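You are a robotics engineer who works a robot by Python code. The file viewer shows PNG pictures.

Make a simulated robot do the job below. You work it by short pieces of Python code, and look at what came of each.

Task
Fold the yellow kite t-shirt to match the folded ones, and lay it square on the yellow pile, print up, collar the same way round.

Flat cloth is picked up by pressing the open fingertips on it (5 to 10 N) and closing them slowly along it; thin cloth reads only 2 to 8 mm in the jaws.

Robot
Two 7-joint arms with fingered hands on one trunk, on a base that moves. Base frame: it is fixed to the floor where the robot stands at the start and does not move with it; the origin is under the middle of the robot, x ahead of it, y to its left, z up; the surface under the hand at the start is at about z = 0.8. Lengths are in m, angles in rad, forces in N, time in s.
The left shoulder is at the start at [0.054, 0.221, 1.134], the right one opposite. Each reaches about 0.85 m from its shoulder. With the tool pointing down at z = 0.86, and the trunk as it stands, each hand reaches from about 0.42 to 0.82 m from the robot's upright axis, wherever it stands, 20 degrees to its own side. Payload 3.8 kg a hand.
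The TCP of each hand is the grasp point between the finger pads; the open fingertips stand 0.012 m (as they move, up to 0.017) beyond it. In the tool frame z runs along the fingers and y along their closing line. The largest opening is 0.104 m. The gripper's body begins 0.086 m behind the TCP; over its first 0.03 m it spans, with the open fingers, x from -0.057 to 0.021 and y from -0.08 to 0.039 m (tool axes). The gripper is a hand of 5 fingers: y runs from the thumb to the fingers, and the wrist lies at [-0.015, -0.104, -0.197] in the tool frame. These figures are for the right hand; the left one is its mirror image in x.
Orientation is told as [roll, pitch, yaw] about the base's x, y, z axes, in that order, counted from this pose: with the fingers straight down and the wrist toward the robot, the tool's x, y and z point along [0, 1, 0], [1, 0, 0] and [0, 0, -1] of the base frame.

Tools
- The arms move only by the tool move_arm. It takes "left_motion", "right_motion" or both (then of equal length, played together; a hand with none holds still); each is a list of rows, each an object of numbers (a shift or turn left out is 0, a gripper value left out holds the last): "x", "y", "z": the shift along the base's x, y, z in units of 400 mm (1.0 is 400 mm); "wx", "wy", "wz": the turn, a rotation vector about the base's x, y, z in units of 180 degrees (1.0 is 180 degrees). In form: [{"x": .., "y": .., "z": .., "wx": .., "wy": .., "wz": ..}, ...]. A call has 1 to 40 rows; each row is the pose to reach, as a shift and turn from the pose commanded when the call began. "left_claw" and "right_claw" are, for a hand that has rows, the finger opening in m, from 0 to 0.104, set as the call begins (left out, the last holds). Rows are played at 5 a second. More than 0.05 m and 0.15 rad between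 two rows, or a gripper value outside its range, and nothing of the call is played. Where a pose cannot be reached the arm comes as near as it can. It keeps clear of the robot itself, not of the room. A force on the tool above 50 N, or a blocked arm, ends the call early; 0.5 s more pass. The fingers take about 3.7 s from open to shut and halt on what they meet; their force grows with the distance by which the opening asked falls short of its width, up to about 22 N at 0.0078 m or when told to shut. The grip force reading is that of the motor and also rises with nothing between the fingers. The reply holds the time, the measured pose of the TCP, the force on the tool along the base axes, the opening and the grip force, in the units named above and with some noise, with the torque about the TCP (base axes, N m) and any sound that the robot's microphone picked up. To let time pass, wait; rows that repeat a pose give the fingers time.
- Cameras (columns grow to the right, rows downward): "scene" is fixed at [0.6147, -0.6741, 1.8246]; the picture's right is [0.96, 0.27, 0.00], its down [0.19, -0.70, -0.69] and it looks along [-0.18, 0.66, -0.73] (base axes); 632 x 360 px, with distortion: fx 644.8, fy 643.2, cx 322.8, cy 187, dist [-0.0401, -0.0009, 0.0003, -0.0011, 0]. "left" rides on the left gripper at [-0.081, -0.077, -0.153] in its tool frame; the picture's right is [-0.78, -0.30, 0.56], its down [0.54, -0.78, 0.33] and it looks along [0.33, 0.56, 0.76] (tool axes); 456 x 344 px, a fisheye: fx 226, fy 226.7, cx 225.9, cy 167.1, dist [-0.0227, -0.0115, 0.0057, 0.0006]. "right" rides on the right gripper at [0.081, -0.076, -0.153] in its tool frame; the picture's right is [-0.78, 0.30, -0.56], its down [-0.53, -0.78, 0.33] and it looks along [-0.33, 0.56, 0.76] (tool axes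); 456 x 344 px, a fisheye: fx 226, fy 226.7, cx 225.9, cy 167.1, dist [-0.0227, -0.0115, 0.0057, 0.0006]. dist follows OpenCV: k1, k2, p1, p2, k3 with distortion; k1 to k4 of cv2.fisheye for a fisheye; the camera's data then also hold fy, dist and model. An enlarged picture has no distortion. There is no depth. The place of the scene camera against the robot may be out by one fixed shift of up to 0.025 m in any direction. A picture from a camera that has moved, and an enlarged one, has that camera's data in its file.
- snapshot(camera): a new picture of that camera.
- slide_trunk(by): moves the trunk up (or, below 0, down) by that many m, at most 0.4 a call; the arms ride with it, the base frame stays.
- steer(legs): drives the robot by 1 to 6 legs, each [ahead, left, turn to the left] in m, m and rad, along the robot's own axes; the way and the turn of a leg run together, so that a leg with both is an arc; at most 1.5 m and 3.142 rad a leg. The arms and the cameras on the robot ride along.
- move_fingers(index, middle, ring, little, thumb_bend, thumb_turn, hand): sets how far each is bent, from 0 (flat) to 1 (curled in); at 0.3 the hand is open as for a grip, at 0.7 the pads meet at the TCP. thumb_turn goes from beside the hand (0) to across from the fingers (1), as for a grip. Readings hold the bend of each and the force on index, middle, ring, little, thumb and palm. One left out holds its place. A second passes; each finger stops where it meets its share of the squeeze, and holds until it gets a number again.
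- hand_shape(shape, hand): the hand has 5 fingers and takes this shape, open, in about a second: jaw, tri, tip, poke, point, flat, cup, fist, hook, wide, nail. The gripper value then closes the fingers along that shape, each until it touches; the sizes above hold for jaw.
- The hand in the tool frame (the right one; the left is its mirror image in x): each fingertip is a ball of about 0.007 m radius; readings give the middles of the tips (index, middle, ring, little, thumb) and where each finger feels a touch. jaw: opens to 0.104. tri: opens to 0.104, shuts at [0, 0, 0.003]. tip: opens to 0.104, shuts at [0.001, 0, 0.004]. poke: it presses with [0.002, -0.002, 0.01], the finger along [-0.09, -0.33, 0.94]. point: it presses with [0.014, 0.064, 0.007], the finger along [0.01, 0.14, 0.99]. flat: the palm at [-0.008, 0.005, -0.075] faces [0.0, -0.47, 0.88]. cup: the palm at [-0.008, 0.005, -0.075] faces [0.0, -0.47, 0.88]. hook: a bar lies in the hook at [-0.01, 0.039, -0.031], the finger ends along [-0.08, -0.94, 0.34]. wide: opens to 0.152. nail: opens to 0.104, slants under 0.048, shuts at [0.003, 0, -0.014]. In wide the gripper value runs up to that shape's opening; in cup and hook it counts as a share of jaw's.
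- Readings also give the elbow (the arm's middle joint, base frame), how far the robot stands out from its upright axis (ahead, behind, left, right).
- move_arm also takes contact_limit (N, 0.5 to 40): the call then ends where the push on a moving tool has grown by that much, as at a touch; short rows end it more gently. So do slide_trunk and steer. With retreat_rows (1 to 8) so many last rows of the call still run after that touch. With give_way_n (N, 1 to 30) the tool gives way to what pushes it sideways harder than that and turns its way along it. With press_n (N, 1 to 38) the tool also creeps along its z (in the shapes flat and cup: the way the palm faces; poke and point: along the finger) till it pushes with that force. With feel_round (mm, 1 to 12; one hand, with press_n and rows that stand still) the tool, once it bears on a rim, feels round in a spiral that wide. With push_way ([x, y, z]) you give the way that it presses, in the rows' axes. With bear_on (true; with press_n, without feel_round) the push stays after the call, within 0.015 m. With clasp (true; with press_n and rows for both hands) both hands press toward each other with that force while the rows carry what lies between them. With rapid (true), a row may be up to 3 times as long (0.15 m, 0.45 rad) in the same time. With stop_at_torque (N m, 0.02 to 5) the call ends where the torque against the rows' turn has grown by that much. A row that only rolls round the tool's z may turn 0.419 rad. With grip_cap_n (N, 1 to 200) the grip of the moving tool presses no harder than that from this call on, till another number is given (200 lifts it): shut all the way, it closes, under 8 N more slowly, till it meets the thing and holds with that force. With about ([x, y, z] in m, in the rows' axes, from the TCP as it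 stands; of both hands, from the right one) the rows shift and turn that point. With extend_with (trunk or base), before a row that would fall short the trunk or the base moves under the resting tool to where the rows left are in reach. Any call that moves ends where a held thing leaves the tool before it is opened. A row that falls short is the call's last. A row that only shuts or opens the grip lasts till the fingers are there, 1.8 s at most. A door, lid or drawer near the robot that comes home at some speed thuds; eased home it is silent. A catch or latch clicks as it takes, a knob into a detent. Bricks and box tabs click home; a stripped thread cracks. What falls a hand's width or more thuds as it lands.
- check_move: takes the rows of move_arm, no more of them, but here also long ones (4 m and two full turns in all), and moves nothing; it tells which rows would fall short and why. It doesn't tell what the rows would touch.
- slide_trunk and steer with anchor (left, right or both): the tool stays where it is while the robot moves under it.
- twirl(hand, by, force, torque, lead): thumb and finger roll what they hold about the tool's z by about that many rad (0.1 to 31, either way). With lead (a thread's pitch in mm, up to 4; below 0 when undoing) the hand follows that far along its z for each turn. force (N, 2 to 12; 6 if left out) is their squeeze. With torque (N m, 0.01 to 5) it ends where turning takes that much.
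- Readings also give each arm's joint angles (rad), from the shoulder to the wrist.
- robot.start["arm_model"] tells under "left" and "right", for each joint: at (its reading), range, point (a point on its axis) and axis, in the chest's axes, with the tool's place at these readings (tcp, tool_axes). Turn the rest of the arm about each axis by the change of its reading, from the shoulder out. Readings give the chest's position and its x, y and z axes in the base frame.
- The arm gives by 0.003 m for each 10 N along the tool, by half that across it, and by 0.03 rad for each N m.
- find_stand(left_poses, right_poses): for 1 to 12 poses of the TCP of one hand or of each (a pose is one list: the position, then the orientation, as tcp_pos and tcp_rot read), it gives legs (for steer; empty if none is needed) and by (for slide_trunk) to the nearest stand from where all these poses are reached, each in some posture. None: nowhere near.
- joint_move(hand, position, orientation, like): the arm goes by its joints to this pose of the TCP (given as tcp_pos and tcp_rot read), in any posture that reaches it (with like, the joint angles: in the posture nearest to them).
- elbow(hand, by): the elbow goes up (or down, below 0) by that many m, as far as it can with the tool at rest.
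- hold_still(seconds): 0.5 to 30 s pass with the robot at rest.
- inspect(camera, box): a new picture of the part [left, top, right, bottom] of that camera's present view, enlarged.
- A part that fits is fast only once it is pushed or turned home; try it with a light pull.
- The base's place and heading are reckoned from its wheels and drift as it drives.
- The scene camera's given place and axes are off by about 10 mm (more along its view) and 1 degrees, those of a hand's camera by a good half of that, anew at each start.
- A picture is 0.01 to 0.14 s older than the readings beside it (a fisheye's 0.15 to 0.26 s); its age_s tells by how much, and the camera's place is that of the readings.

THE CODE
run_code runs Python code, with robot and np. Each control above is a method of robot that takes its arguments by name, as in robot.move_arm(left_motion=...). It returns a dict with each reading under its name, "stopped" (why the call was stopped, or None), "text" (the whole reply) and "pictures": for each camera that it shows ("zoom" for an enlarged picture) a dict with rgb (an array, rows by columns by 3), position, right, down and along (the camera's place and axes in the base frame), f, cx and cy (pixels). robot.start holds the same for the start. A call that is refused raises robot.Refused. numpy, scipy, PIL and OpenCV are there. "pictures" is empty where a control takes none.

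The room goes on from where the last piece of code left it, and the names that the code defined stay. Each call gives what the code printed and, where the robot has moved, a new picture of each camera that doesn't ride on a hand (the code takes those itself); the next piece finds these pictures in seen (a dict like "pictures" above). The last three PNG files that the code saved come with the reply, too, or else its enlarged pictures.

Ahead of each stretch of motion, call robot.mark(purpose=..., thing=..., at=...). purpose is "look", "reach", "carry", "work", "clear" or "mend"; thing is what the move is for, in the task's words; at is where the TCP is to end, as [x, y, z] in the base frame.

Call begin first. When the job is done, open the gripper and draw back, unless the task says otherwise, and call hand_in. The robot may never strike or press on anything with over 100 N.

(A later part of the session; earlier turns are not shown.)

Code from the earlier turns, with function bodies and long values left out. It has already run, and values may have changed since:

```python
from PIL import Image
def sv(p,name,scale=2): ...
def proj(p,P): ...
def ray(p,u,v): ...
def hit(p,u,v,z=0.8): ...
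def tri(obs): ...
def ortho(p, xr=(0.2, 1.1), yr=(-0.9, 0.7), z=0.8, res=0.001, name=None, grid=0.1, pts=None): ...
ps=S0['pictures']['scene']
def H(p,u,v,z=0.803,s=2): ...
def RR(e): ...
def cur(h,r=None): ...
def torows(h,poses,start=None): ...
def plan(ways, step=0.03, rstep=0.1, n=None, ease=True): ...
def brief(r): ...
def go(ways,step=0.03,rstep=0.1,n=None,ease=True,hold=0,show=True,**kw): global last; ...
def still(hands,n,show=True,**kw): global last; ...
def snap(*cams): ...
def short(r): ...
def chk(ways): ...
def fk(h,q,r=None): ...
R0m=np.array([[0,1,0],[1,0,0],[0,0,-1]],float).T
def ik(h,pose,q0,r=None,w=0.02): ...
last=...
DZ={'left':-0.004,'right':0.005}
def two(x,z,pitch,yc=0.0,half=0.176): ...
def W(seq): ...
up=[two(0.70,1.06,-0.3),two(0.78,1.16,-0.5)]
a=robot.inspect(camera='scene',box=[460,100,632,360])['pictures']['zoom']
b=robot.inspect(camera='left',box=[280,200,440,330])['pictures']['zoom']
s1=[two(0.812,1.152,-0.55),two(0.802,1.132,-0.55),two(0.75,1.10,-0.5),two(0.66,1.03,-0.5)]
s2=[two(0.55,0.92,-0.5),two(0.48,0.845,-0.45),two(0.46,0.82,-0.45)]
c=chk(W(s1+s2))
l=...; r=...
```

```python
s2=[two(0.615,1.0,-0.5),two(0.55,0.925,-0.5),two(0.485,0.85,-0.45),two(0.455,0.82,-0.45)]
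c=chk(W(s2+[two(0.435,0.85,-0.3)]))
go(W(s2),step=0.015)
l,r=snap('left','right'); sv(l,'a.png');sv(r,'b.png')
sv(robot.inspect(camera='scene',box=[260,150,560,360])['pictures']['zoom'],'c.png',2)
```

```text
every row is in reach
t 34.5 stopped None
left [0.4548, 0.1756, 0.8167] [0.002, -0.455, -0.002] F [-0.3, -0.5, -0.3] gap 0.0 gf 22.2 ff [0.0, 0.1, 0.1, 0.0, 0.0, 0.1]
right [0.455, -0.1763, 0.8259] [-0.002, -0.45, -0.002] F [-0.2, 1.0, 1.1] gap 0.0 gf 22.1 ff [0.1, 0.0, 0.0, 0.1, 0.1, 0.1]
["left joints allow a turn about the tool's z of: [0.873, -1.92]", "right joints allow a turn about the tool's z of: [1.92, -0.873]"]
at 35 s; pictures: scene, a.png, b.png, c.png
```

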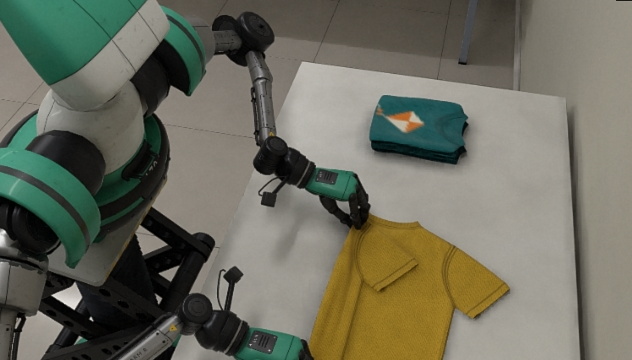

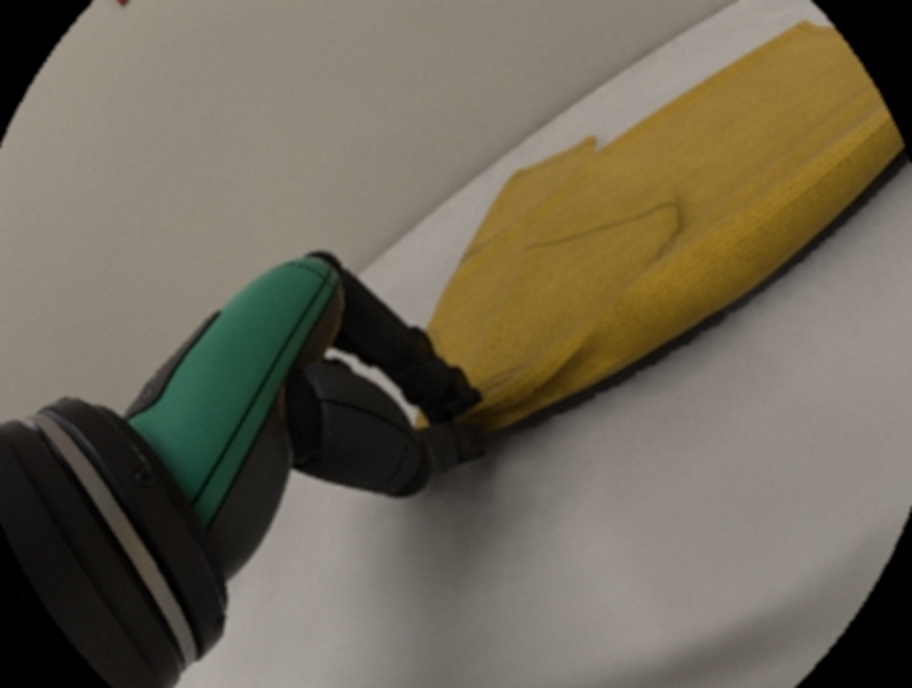

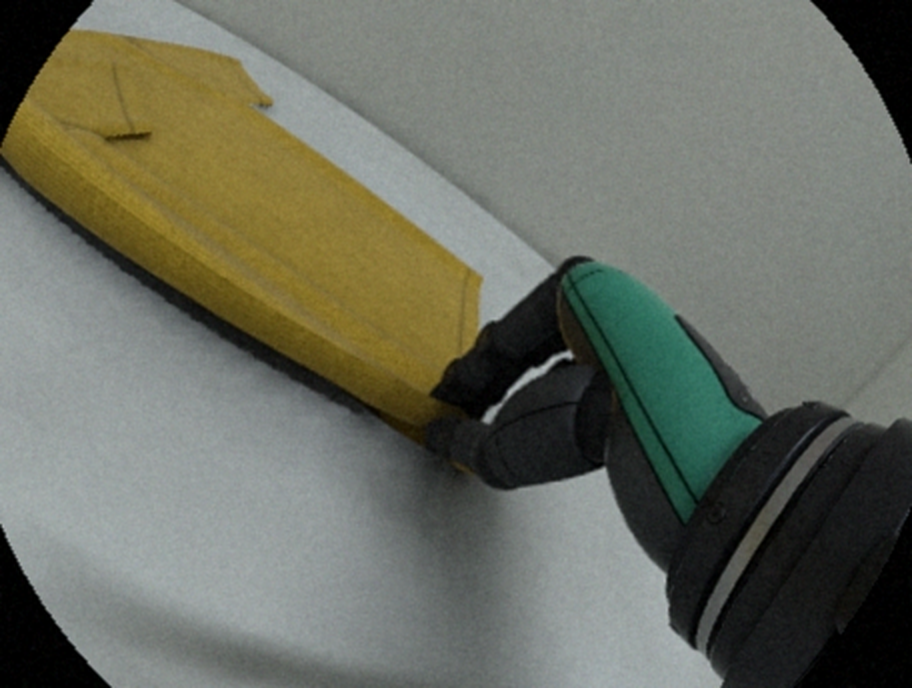

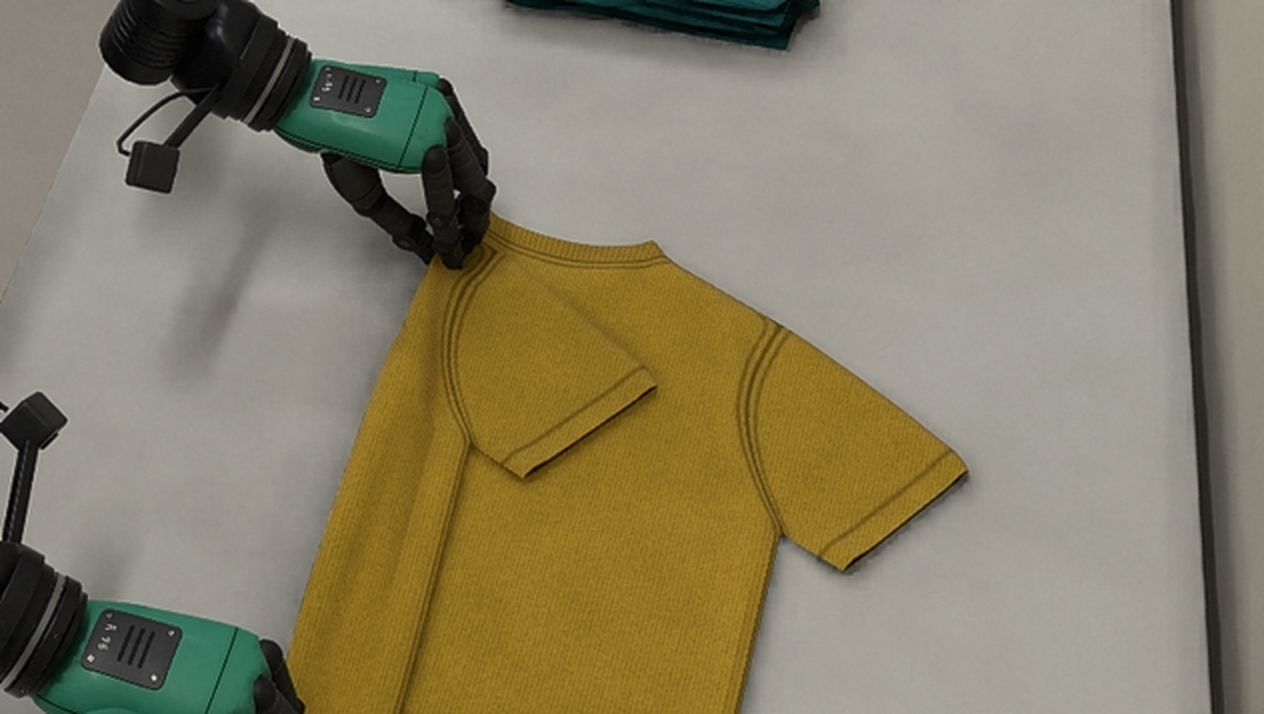

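```python
robot.mark(purpose='clear',thing='yellow kite t-shirt (first fold)',at=[0.5,-0.176,0.93])
go(W([two(0.452,0.826,-0.45)]),n=7,ease=False,left_claw=0.04,right_claw=0.04)
l,r=snap('left','right'); sv(l,'a.png');sv(r,'b.png')
go(W([two(0.45,0.86,-0.4),two(0.52,0.96,-0.15)]),step=0.025)
l,r=snap('left','right')
s=robot.snapshot(camera='scene')['pictures']['scene']
def multi(pics,name,**kw):
    ims=[ortho(p,**kw) for p in pics]; w,h=ims[0].size
    I=Image.new('RGB',(w,h*len(ims))) if w>=h*1.3 else Image.new('RGB',(w*len(ims),h))
    for i,m in enumerate(ims): I.paste(m,(0,h*i) if w>=h*1.3 else (w*i,0))
    I.save(name)
ortho(l,xr=(0.35,0.85),yr=(-0.3,0.3),z=0.805,res=0.0006,name='a.png',grid=0.05)
ortho(r,xr=(0.35,0.85),yr=(-0.3,0.3),z=0.805,res=0.0006,name='b.png',grid=0.05)
sv(robot.inspect(camera='scene',box=[260,150,560,360])['pictures']['zoom'],'c.png',2)
```

```text
t 36.7 stopped None
left [0.452, 0.1759, 0.8219] [0.0, -0.447, 0.0] F [-0.5, 0.9, 0.0] gap 0.0418 gf 0.1 ff [0.1, 0.0, 0.0, 0.0, 0.0, 0.0]
right [0.4523, -0.1762, 0.8297] [-0.002, -0.448, -0.002] F [-0.2, 0.4, 0.6] gap 0.0409 gf 0.1 ff [0.1, 0.0, 0.0, 0.0, 0.0, 0.0]
["left joints allow a turn about the tool's z of: [0.873, -1.92]", "right joints allow a turn about the tool's z of: [1.92, -0.873]"]
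t 39.0 stopped None
left [0.5202, 0.1767, 0.9564] [0.003, -0.152, 0.0] F [-0.1, 0.6, -0.3] gap 0.0418 gf 0.1 ff [0.1, 0.1, 0.0, 0.1, 0.0, 0.0]
right [0.5201, -0.1756, 0.9656] [0.009, -0.155, 0.002] F [-0.5, 0.0, -0.2] gap 0.0409 gf 0.1 ff [0.0, 0.1, 0.1, 0.2, 0.0, 0.1]
["left joints allow a turn about the tool's z of: [3.84, -1.92]", "right joints allow a turn about the tool's z of: [1.92, -3.84]"]
at 39 s; pictures: scene, a.png, b.png, c.png
```

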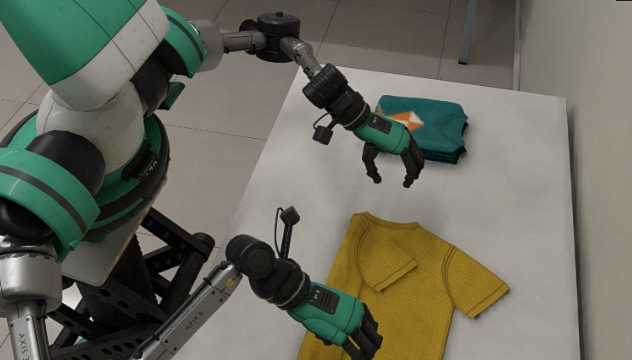

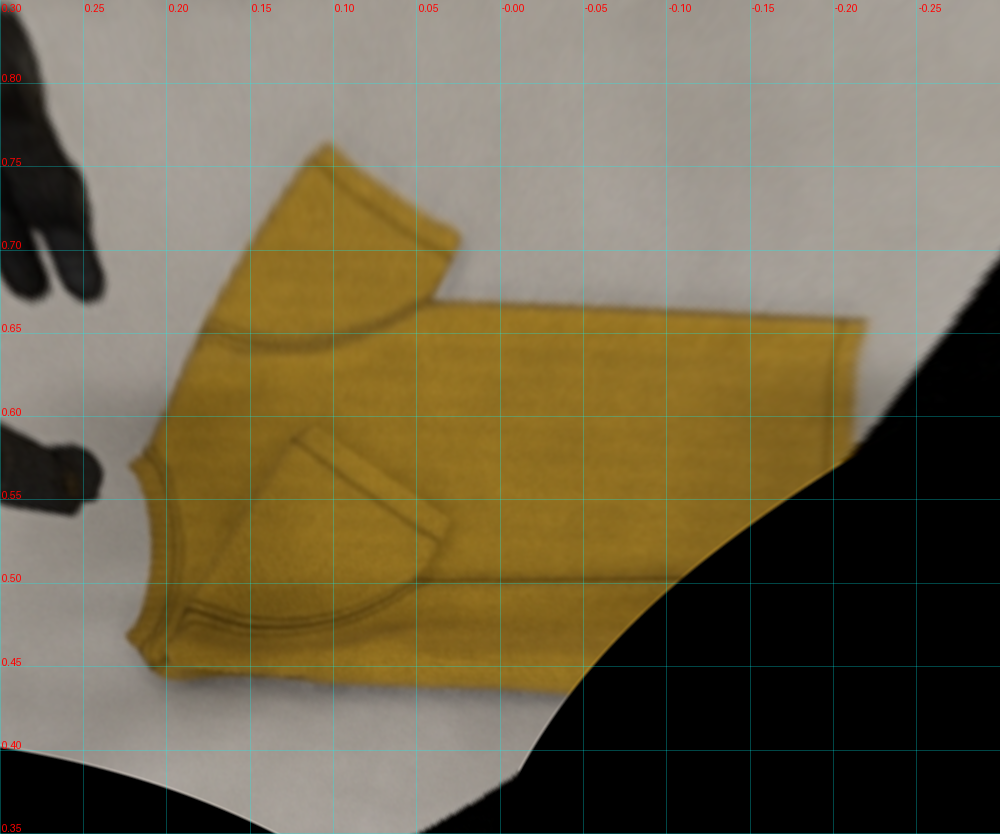

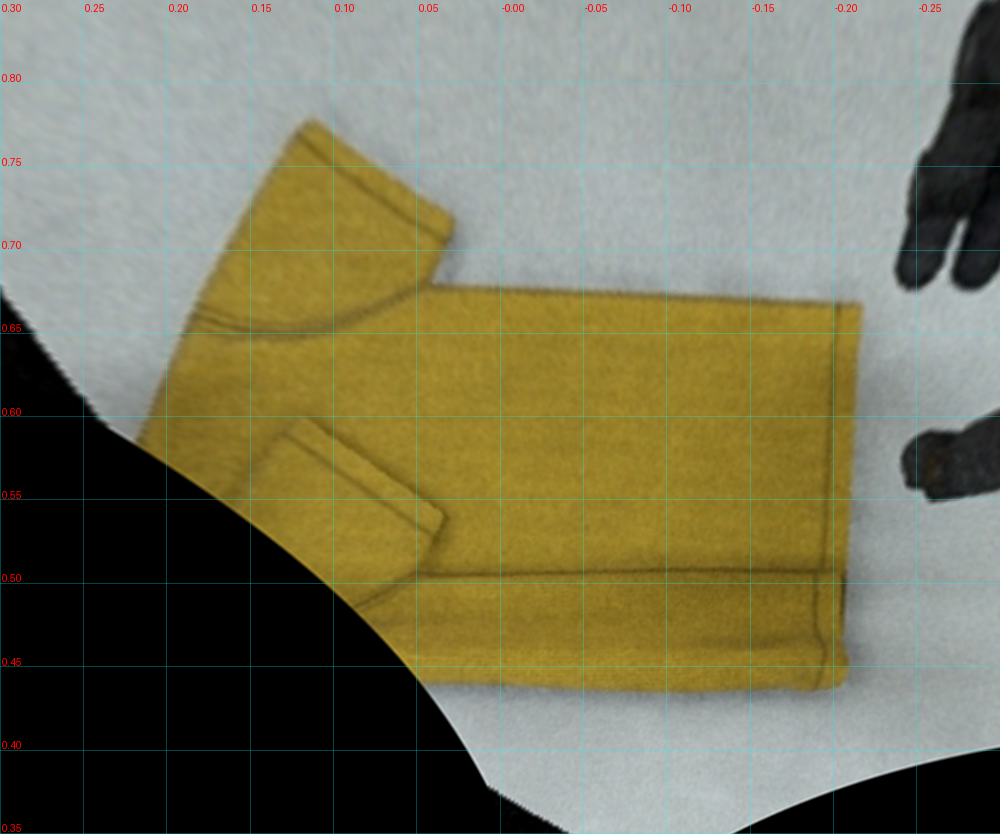

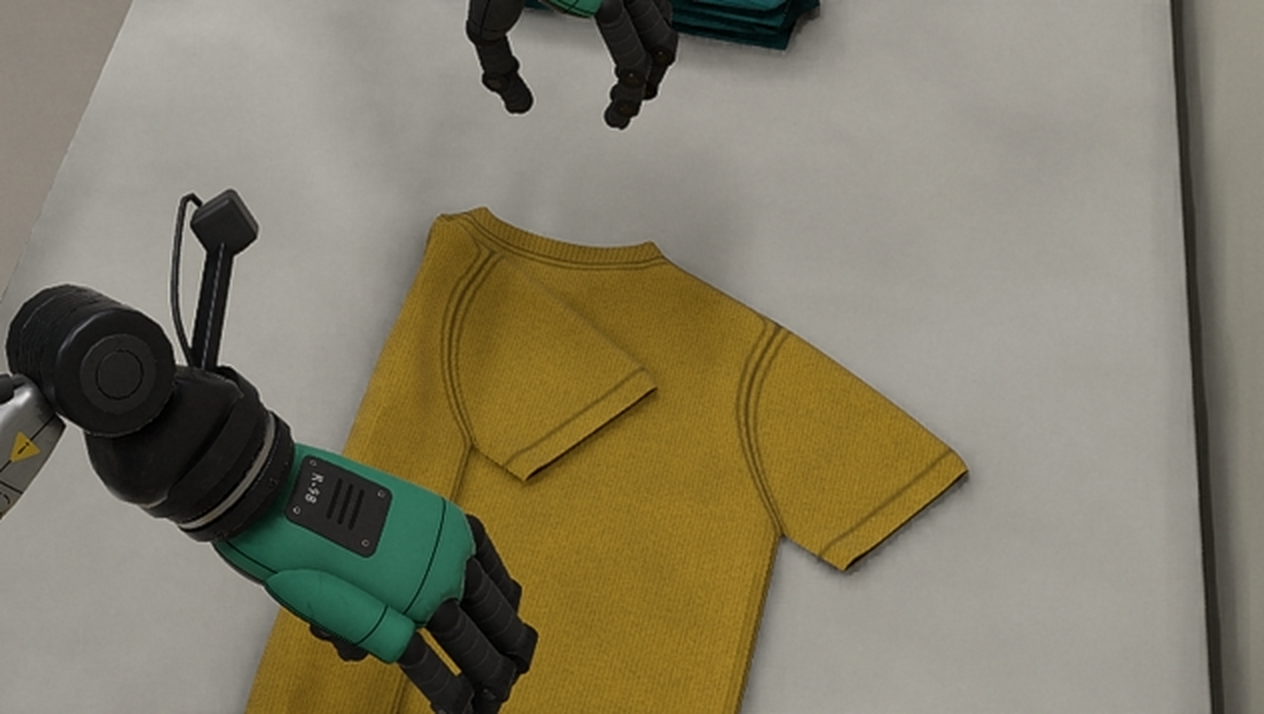

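```python
robot.mark(purpose='reach',thing='yellow kite t-shirt (far sleeve and far hem corner)',at=[0.74,0.095,0.81])
go({'left':[[0.66,0.125,0.92,0,-0.05,-0.03],[0.74,0.095,0.85,0,0,-0.05]],'right':[[0.6,-0.181,0.925,0,-0.05,-0.03],[0.647,-0.185,0.86,0,0,-0.05]]},step=0.03,left_claw=0.036,right_claw=0.034)
l,r=snap('left','right')
def tips(h,r=None):
    r=r or last; p=cur(h,r); Rm=RR(p[3:]).as_matrix()@R0m; return np.array([p[:3]+Rm@np.array(t) for t in r[h+'_fingertips']])
ZL,ZR=0.798,0.807
ortho(l,xr=(0.6,0.85),yr=(-0.03,0.22),z=ZL,res=0.0003,name='a.png',grid=0.05,pts=tips('left'))
ortho(r,xr=(0.5,0.75),yr=(-0.28,-0.03),z=ZR,res=0.0003,name='b.png',grid=0.05,pts=tips('right'))
```

```text
t 41.8 stopped None
left [0.7401, 0.0953, 0.8497] [0.004, 0.002, -0.047] F [-0.1, 0.1, 0.0] gap 0.0375 gf 0.1 ff [0.0, 0.1, 0.0, 0.0, 0.0, 0.1]
right [0.6467, -0.1854, 0.8599] [-0.006, 0.003, -0.049] F [-0.4, 0.2, 0.1] gap 0.0343 gf 0.1 ff [0.1, 0.0, 0.0, 0.0, 0.0, 0.0]
["left joints allow a turn about the tool's z of: [0.524, -0.524]", "right joints allow a turn about the tool's z of: [1.571, -1.571]"]
at 42 s; pictures: scene, a.png, b.png
```

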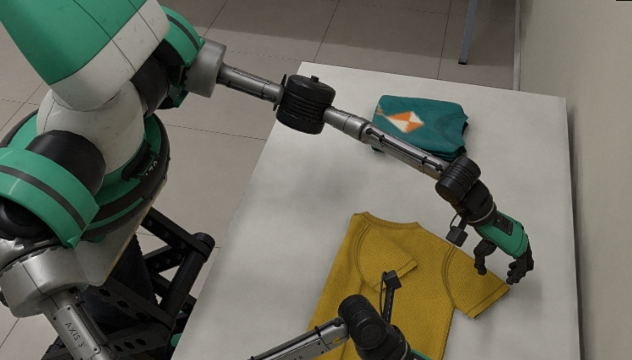

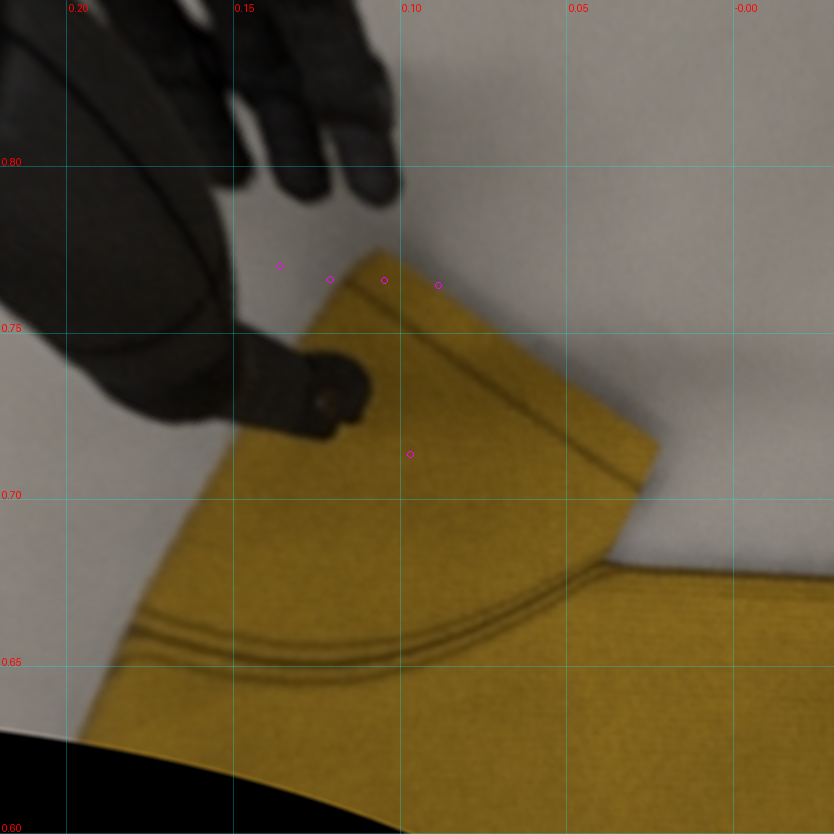

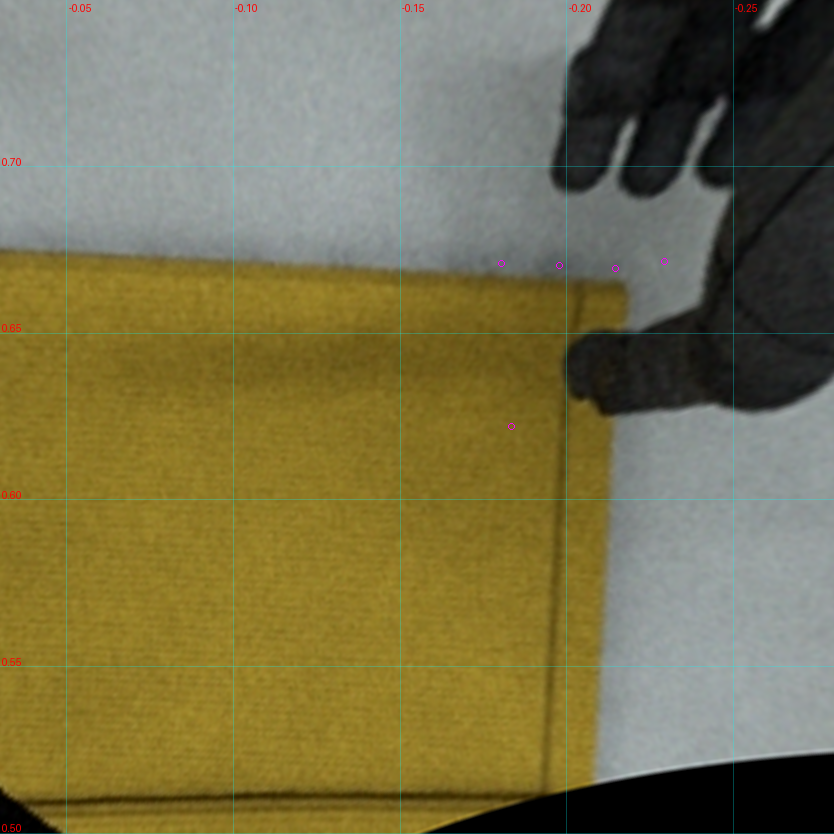

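```python
go({'left':[[0.741,0.095,0.812,0,0,-0.05]],'right':[[0.646,-0.189,0.822,0,0,-0.05]]},step=0.015,right_claw=0.028,show=False)
still(['left','right'],5,press_n=7)
robot.mark(purpose='work',thing='yellow kite t-shirt (pinch far sleeve and hem corner)',at=[0.741,0.095,0.808])
still(['left','right'],9,press_n=7,left_claw=0.0,right_claw=0.0)
l,r=snap('left','right')
sv(robot.inspect(camera='left',box=[170,140,330,270])['pictures']['zoom'],'a.png',2)
sv(robot.inspect(camera='right',box=[130,140,290,270])['pictures']['zoom'],'b.png',2)
sv(robot.inspect(camera='scene',box=[400,220,560,330])['pictures']['zoom'],'c.png',2)
```

```text
t 44.9 stopped None
left [0.741, 0.0941, 0.8088] [-0.005, -0.006, -0.051] F [0.8, 1.1, 7.1] gap 0.036 gf 0.1 ff [0.1, 0.0, 0.0, 0.0, 0.0, 0.0]
right [0.6456, -0.1892, 0.8162] [0.009, 0.0, -0.051] F [-0.3, 0.2, 7.6] gap 0.0282 gf 0.0 ff [0.1, 0.1, 0.0, 0.0, 0.0, 0.1]
["left joints allow a turn about the tool's z of: [0.349, -0.524]", "right joints allow a turn about the tool's z of: [1.571, -1.571]"]
t 48.6 stopped None
left [0.7407, 0.0934, 0.8087] [-0.005, -0.005, -0.049] F [-1.8, 0.0, 6.8] gap 0.0 gf 22.0 ff [0.0, 0.0, 0.0, 0.0, 0.0, 0.0]
right [0.6452, -0.1882, 0.8168] [0.009, -0.003, -0.049] F [-0.7, 1.1, 7.1] gap 0.0 gf 21.6 ff [0.1, 0.0, 0.0, 0.1, 0.0, 0.0]
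["left joints allow a turn about the tool's z of: [0.349, -0.524]", "right joints allow a turn about the tool's z of: [1.571, -1.571]"]
at 49 s; pictures: scene, a.png, b.png, c.png
```

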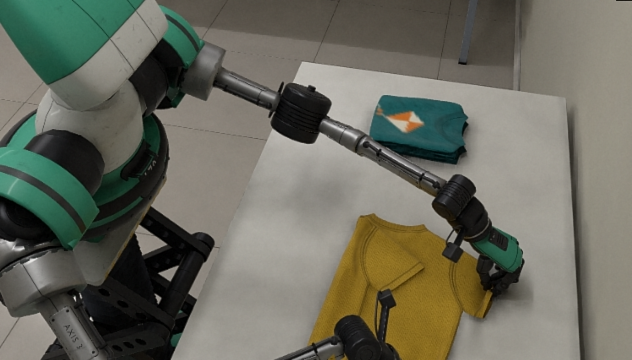

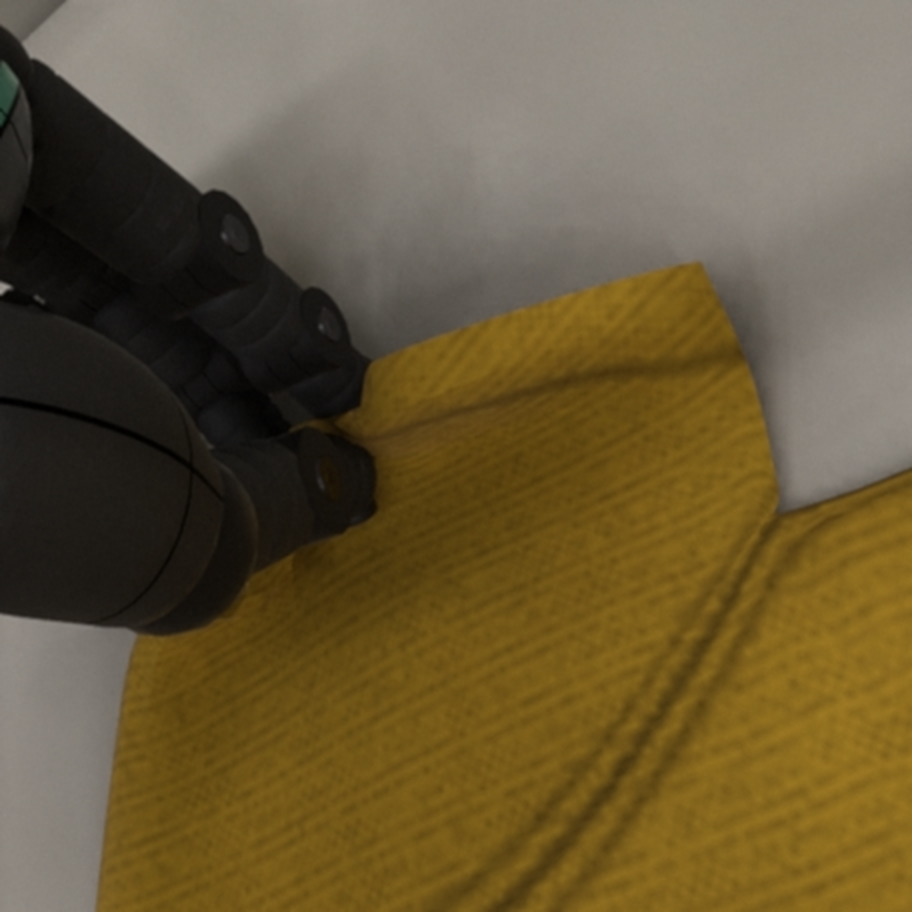

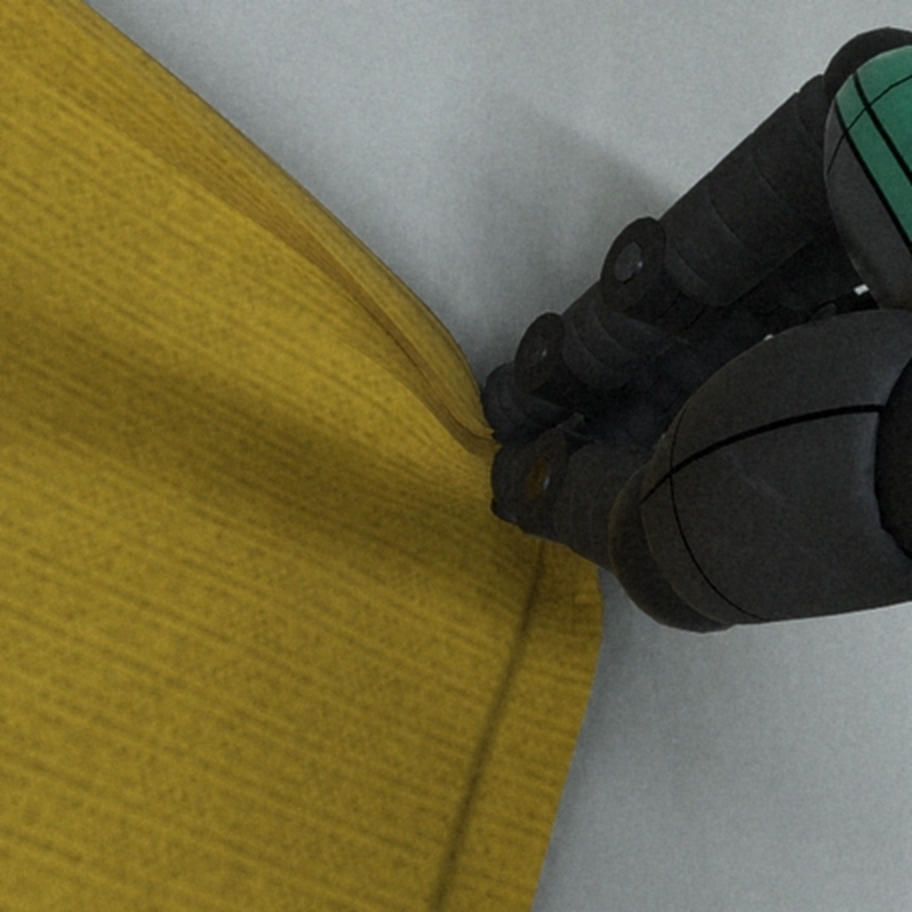

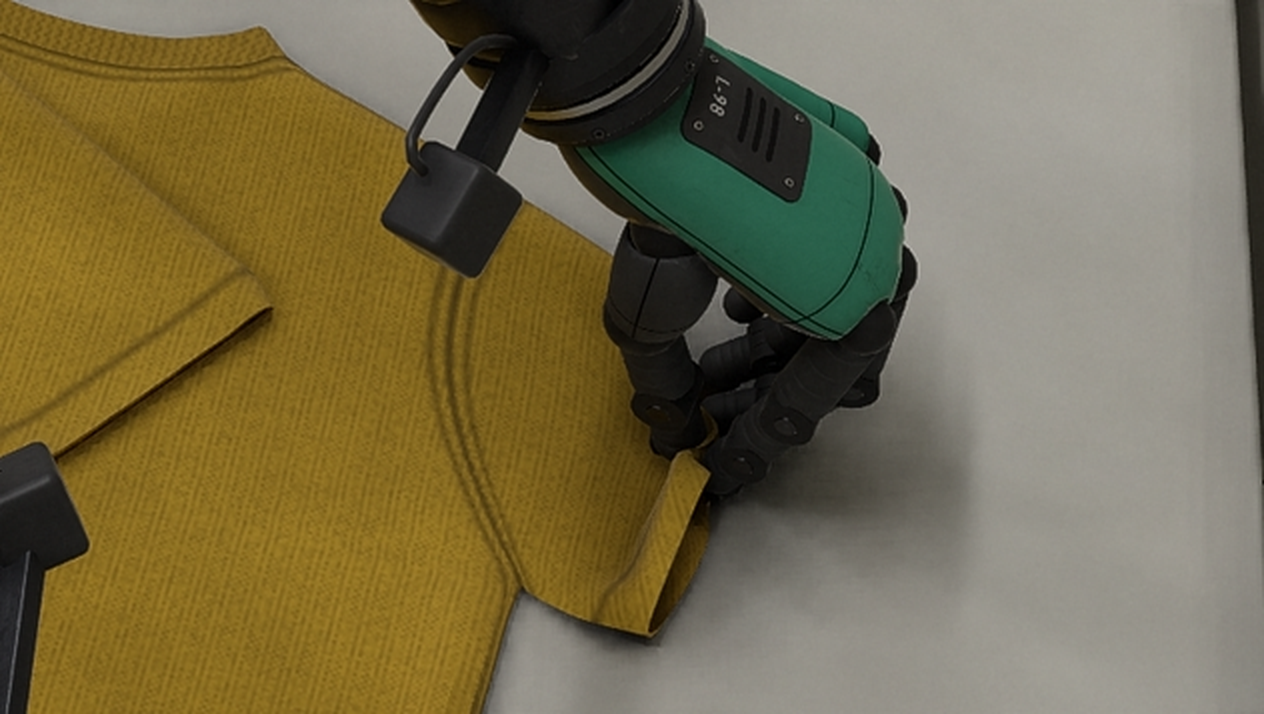

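```python
s=robot.snapshot(camera='scene')['pictures']['scene']
multi([seen['scene'] if False else s,ps],'a.png',xr=(0.35,0.8),yr=(-0.2,0.3),z=0.803,res=0.0008,grid=0.05)
ortho(l,xr=(0.45,0.85),yr=(-0.28,0.25),z=ZL,res=0.0006,name='b.png',grid=0.05)
ortho(r,xr=(0.45,0.85),yr=(-0.28,0.25),z=ZR,res=0.0006,name='c.png',grid=0.05)
```

```text
at 49 s; pictures: a.png, b.png, c.png
```

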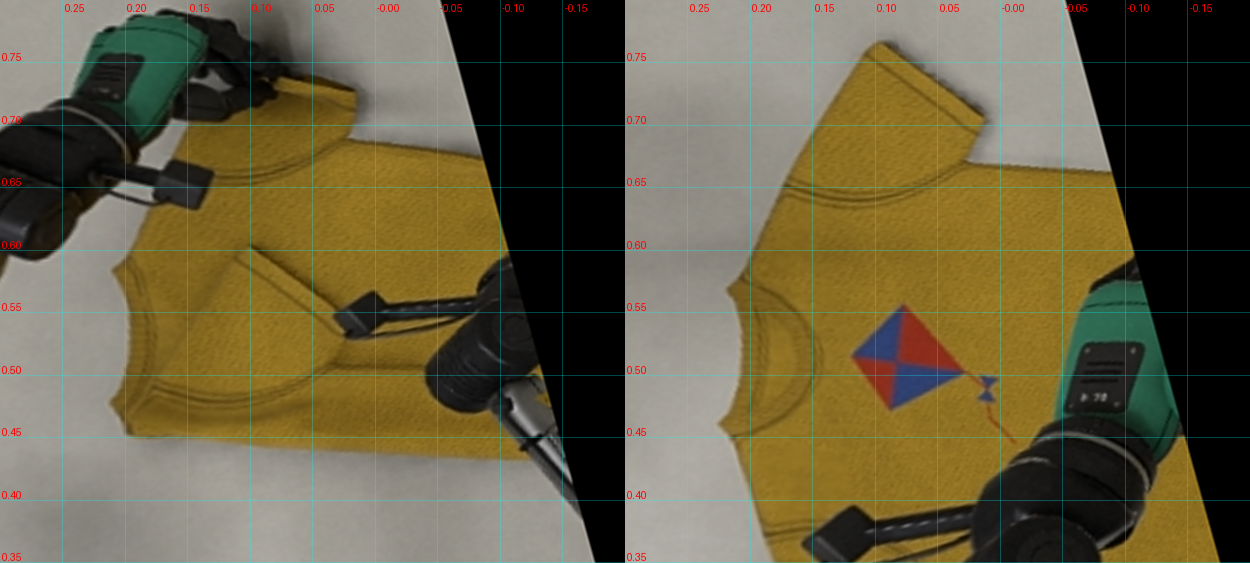

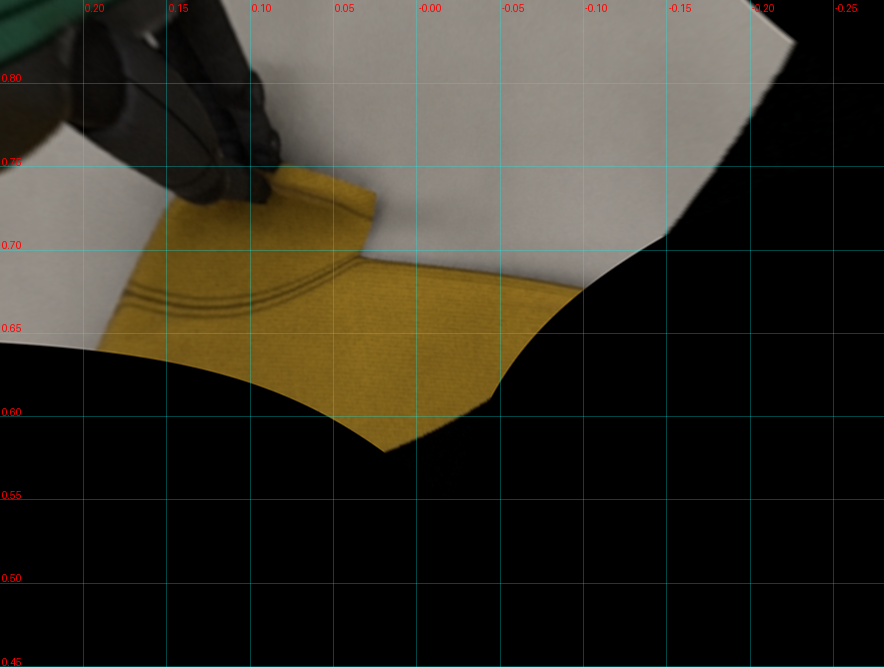

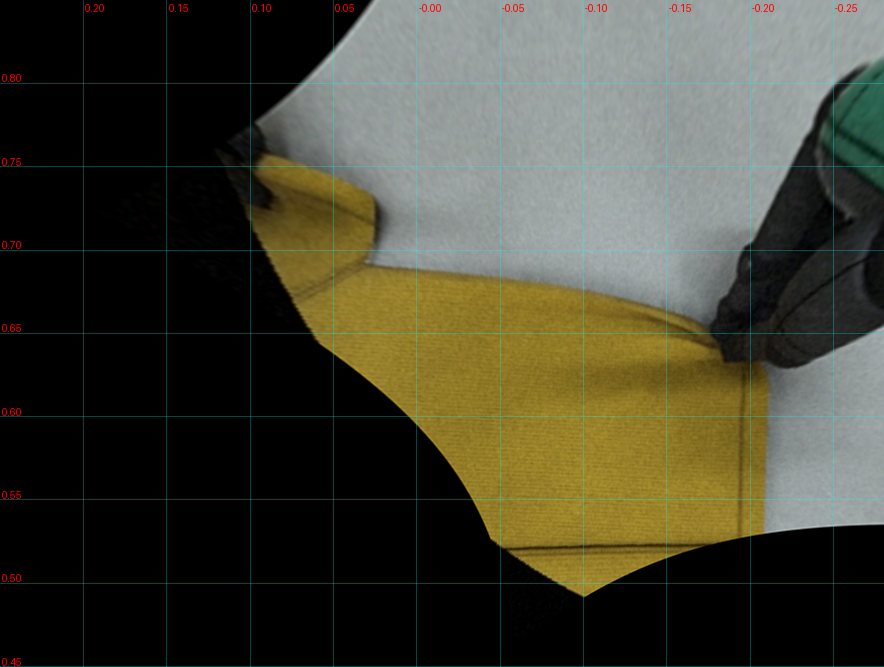

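```python
robot.mark(purpose='work',thing='yellow kite t-shirt (fold the second side in)',at=[0.539,0.108,0.83])
w={'left':[[0.70,0.097,0.86,0,0,-0.05],[0.645,0.101,0.897,0,-0.2,-0.06],[0.585,0.105,0.878,0,-0.5,-0.07],[0.539,0.108,0.83,0,-0.7,-0.07]],
   'right':[[0.634,-0.188,0.84,0,0,-0.05],[0.617,-0.187,0.857,0,-0.2,-0.06],[0.596,-0.186,0.854,0,-0.5,-0.07],[0.579,-0.185,0.839,0,-0.7,-0.07]]}
c=chk(w)
if 'every row' in c['text']:
    go(w,step=0.014,rstep=0.06)
    l,r=snap('left','right'); sv(l,'a.png');sv(r,'b.png')
    sv(robot.inspect(camera='scene',box=[260,150,560,360])['pictures']['zoom'],'c.png',2)
```

```text
every row is in reach
t 53.6 stopped None
left [0.5391, 0.1091, 0.8244] [0.007, -0.693, -0.077] F [-0.1, 0.8, 0.0] gap 0.0 gf 21.7 ff [0.1, 0.1, 0.1, 0.0, 0.0, 0.0]
right [0.5795, -0.1861, 0.8342] [-0.002, -0.693, -0.073] F [-0.4, 0.0, 1.2] gap 0.0 gf 21.7 ff [0.0, 0.0, 0.0, 0.1, 0.1, 0.0]
["left joints allow a turn about the tool's z of: [1.571, -2.443]", "right joints allow a turn about the tool's z of: [3.142, -1.571]"]
at 54 s; pictures: scene, a.png, b.png, c.png
```

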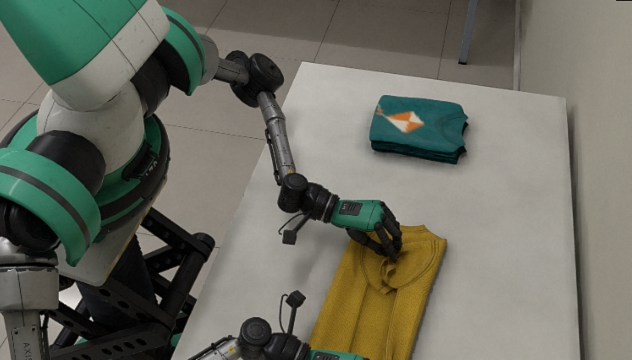

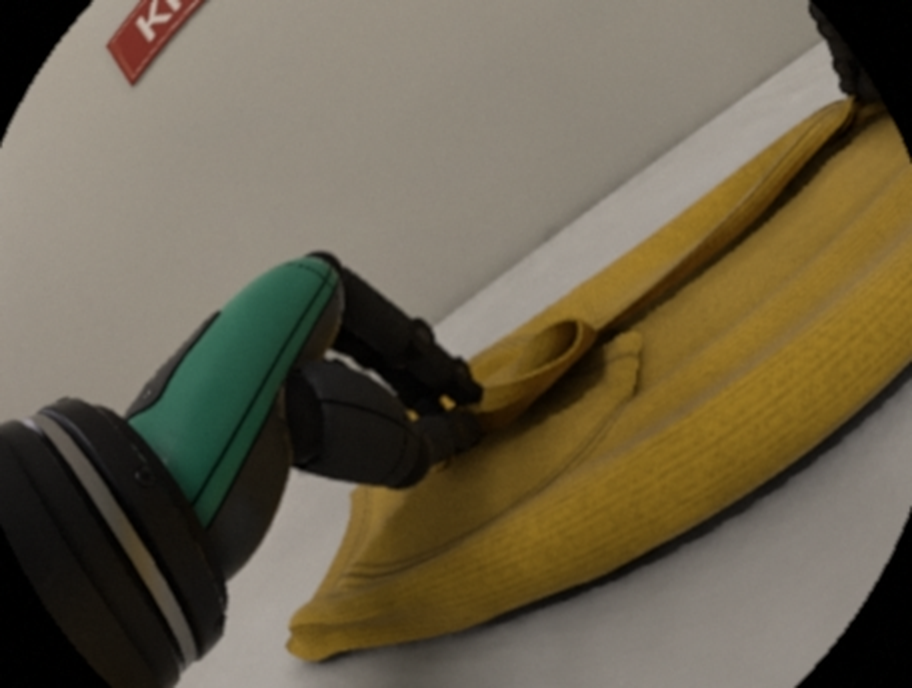

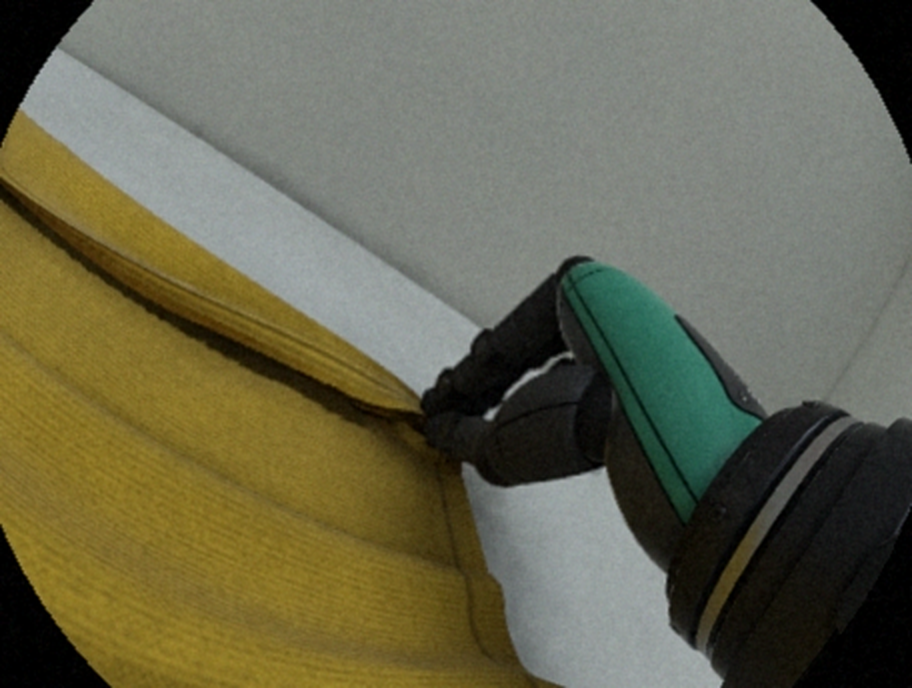

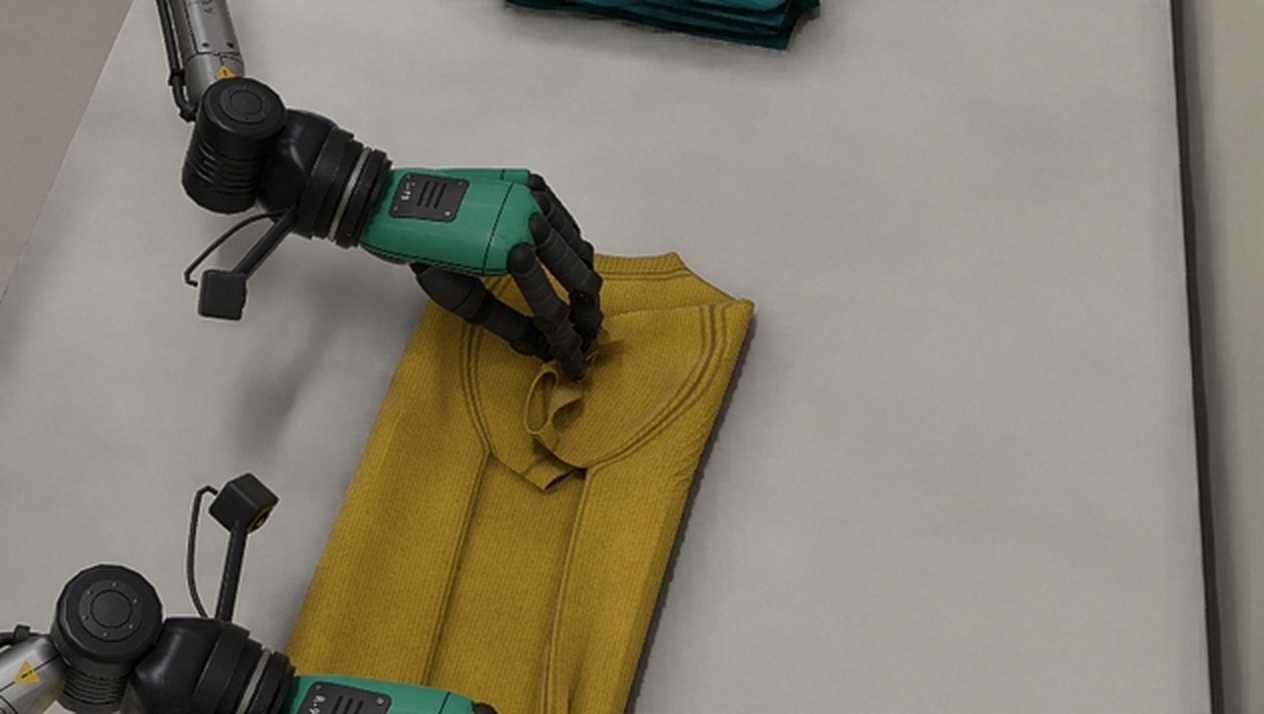

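```python
zz=robot.inspect(camera='scene',box=[280,190,480,360])['pictures']['zoom']
ortho(zz,xr=(0.38,0.72),yr=(-0.2,0.28),z=0.812,res=0.0005,name='a.png',grid=0.05)
sv(robot.inspect(camera='right',box=[130,140,290,270])['pictures']['zoom'],'b.png',2)
```

```text
at 54 s; pictures: a.png, b.png
```

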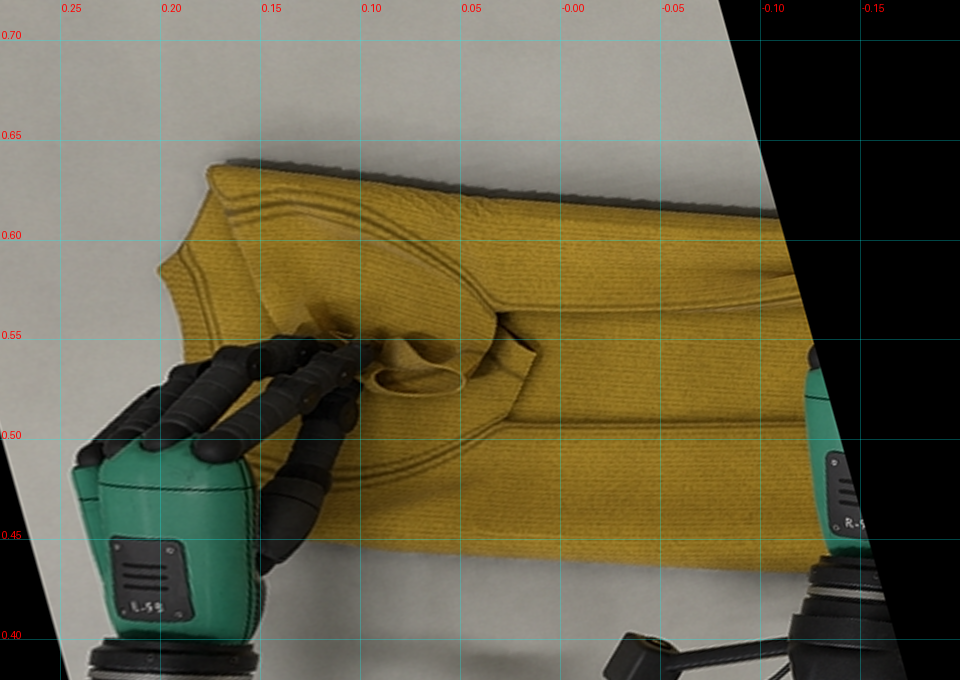

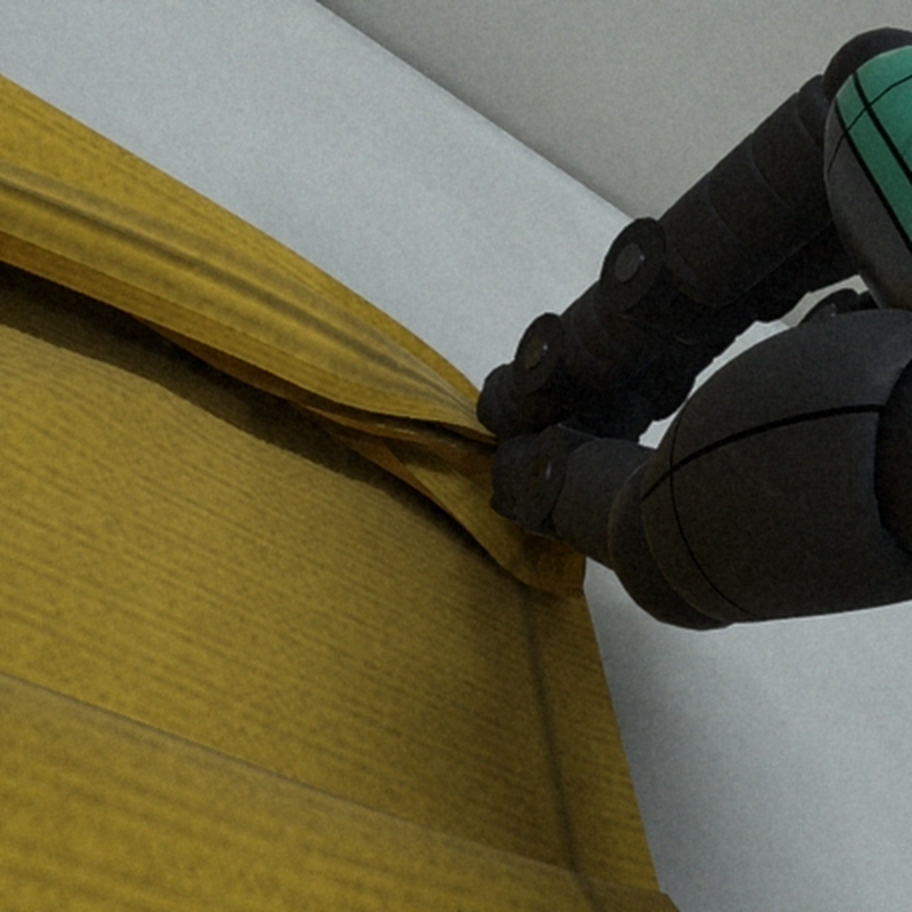

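```python
robot.mark(purpose='clear',thing='yellow kite t-shirt (second fold)',at=[0.51,0.11,0.9])
go({'left':[[0.535,0.109,0.831,0,-0.65,-0.07]],'right':[[0.575,-0.186,0.84,0,-0.65,-0.07]]},n=6,ease=False,left_claw=0.03,right_claw=0.03,show=False)
go({'left':[[0.512,0.11,0.836,0,-0.4,-0.07]],'right':[[0.555,-0.186,0.84,0,-0.35,-0.07]]},step=0.01,rstep=0.08)
l,r=snap('left','right'); sv(l,'a.png');sv(r,'b.png')
sv(robot.inspect(camera='scene',box=[260,150,560,360])['pictures']['zoom'],'c.png',2)
```

```text
t 56.8 stopped None
left [0.5122, 0.1104, 0.8356] [0.005, -0.4, -0.07] F [0.1, 0.5, -0.2] gap 0.0306 gf 0.0 ff [0.0, 0.1, 0.1, 0.0, 0.1, 0.1]
right [0.555, -0.1865, 0.8404] [-0.007, -0.354, -0.066] F [0.3, 0.2, 0.5] gap 0.031 gf 0.0 ff [0.0, 0.0, 0.0, 0.1, 0.0, 0.1]
["left joints allow a turn about the tool's z of: [4.538, -1.745]", "right joints allow a turn about the tool's z of: [1.222, -4.014]"]
at 57 s; pictures: scene, a.png, b.png, c.png
```

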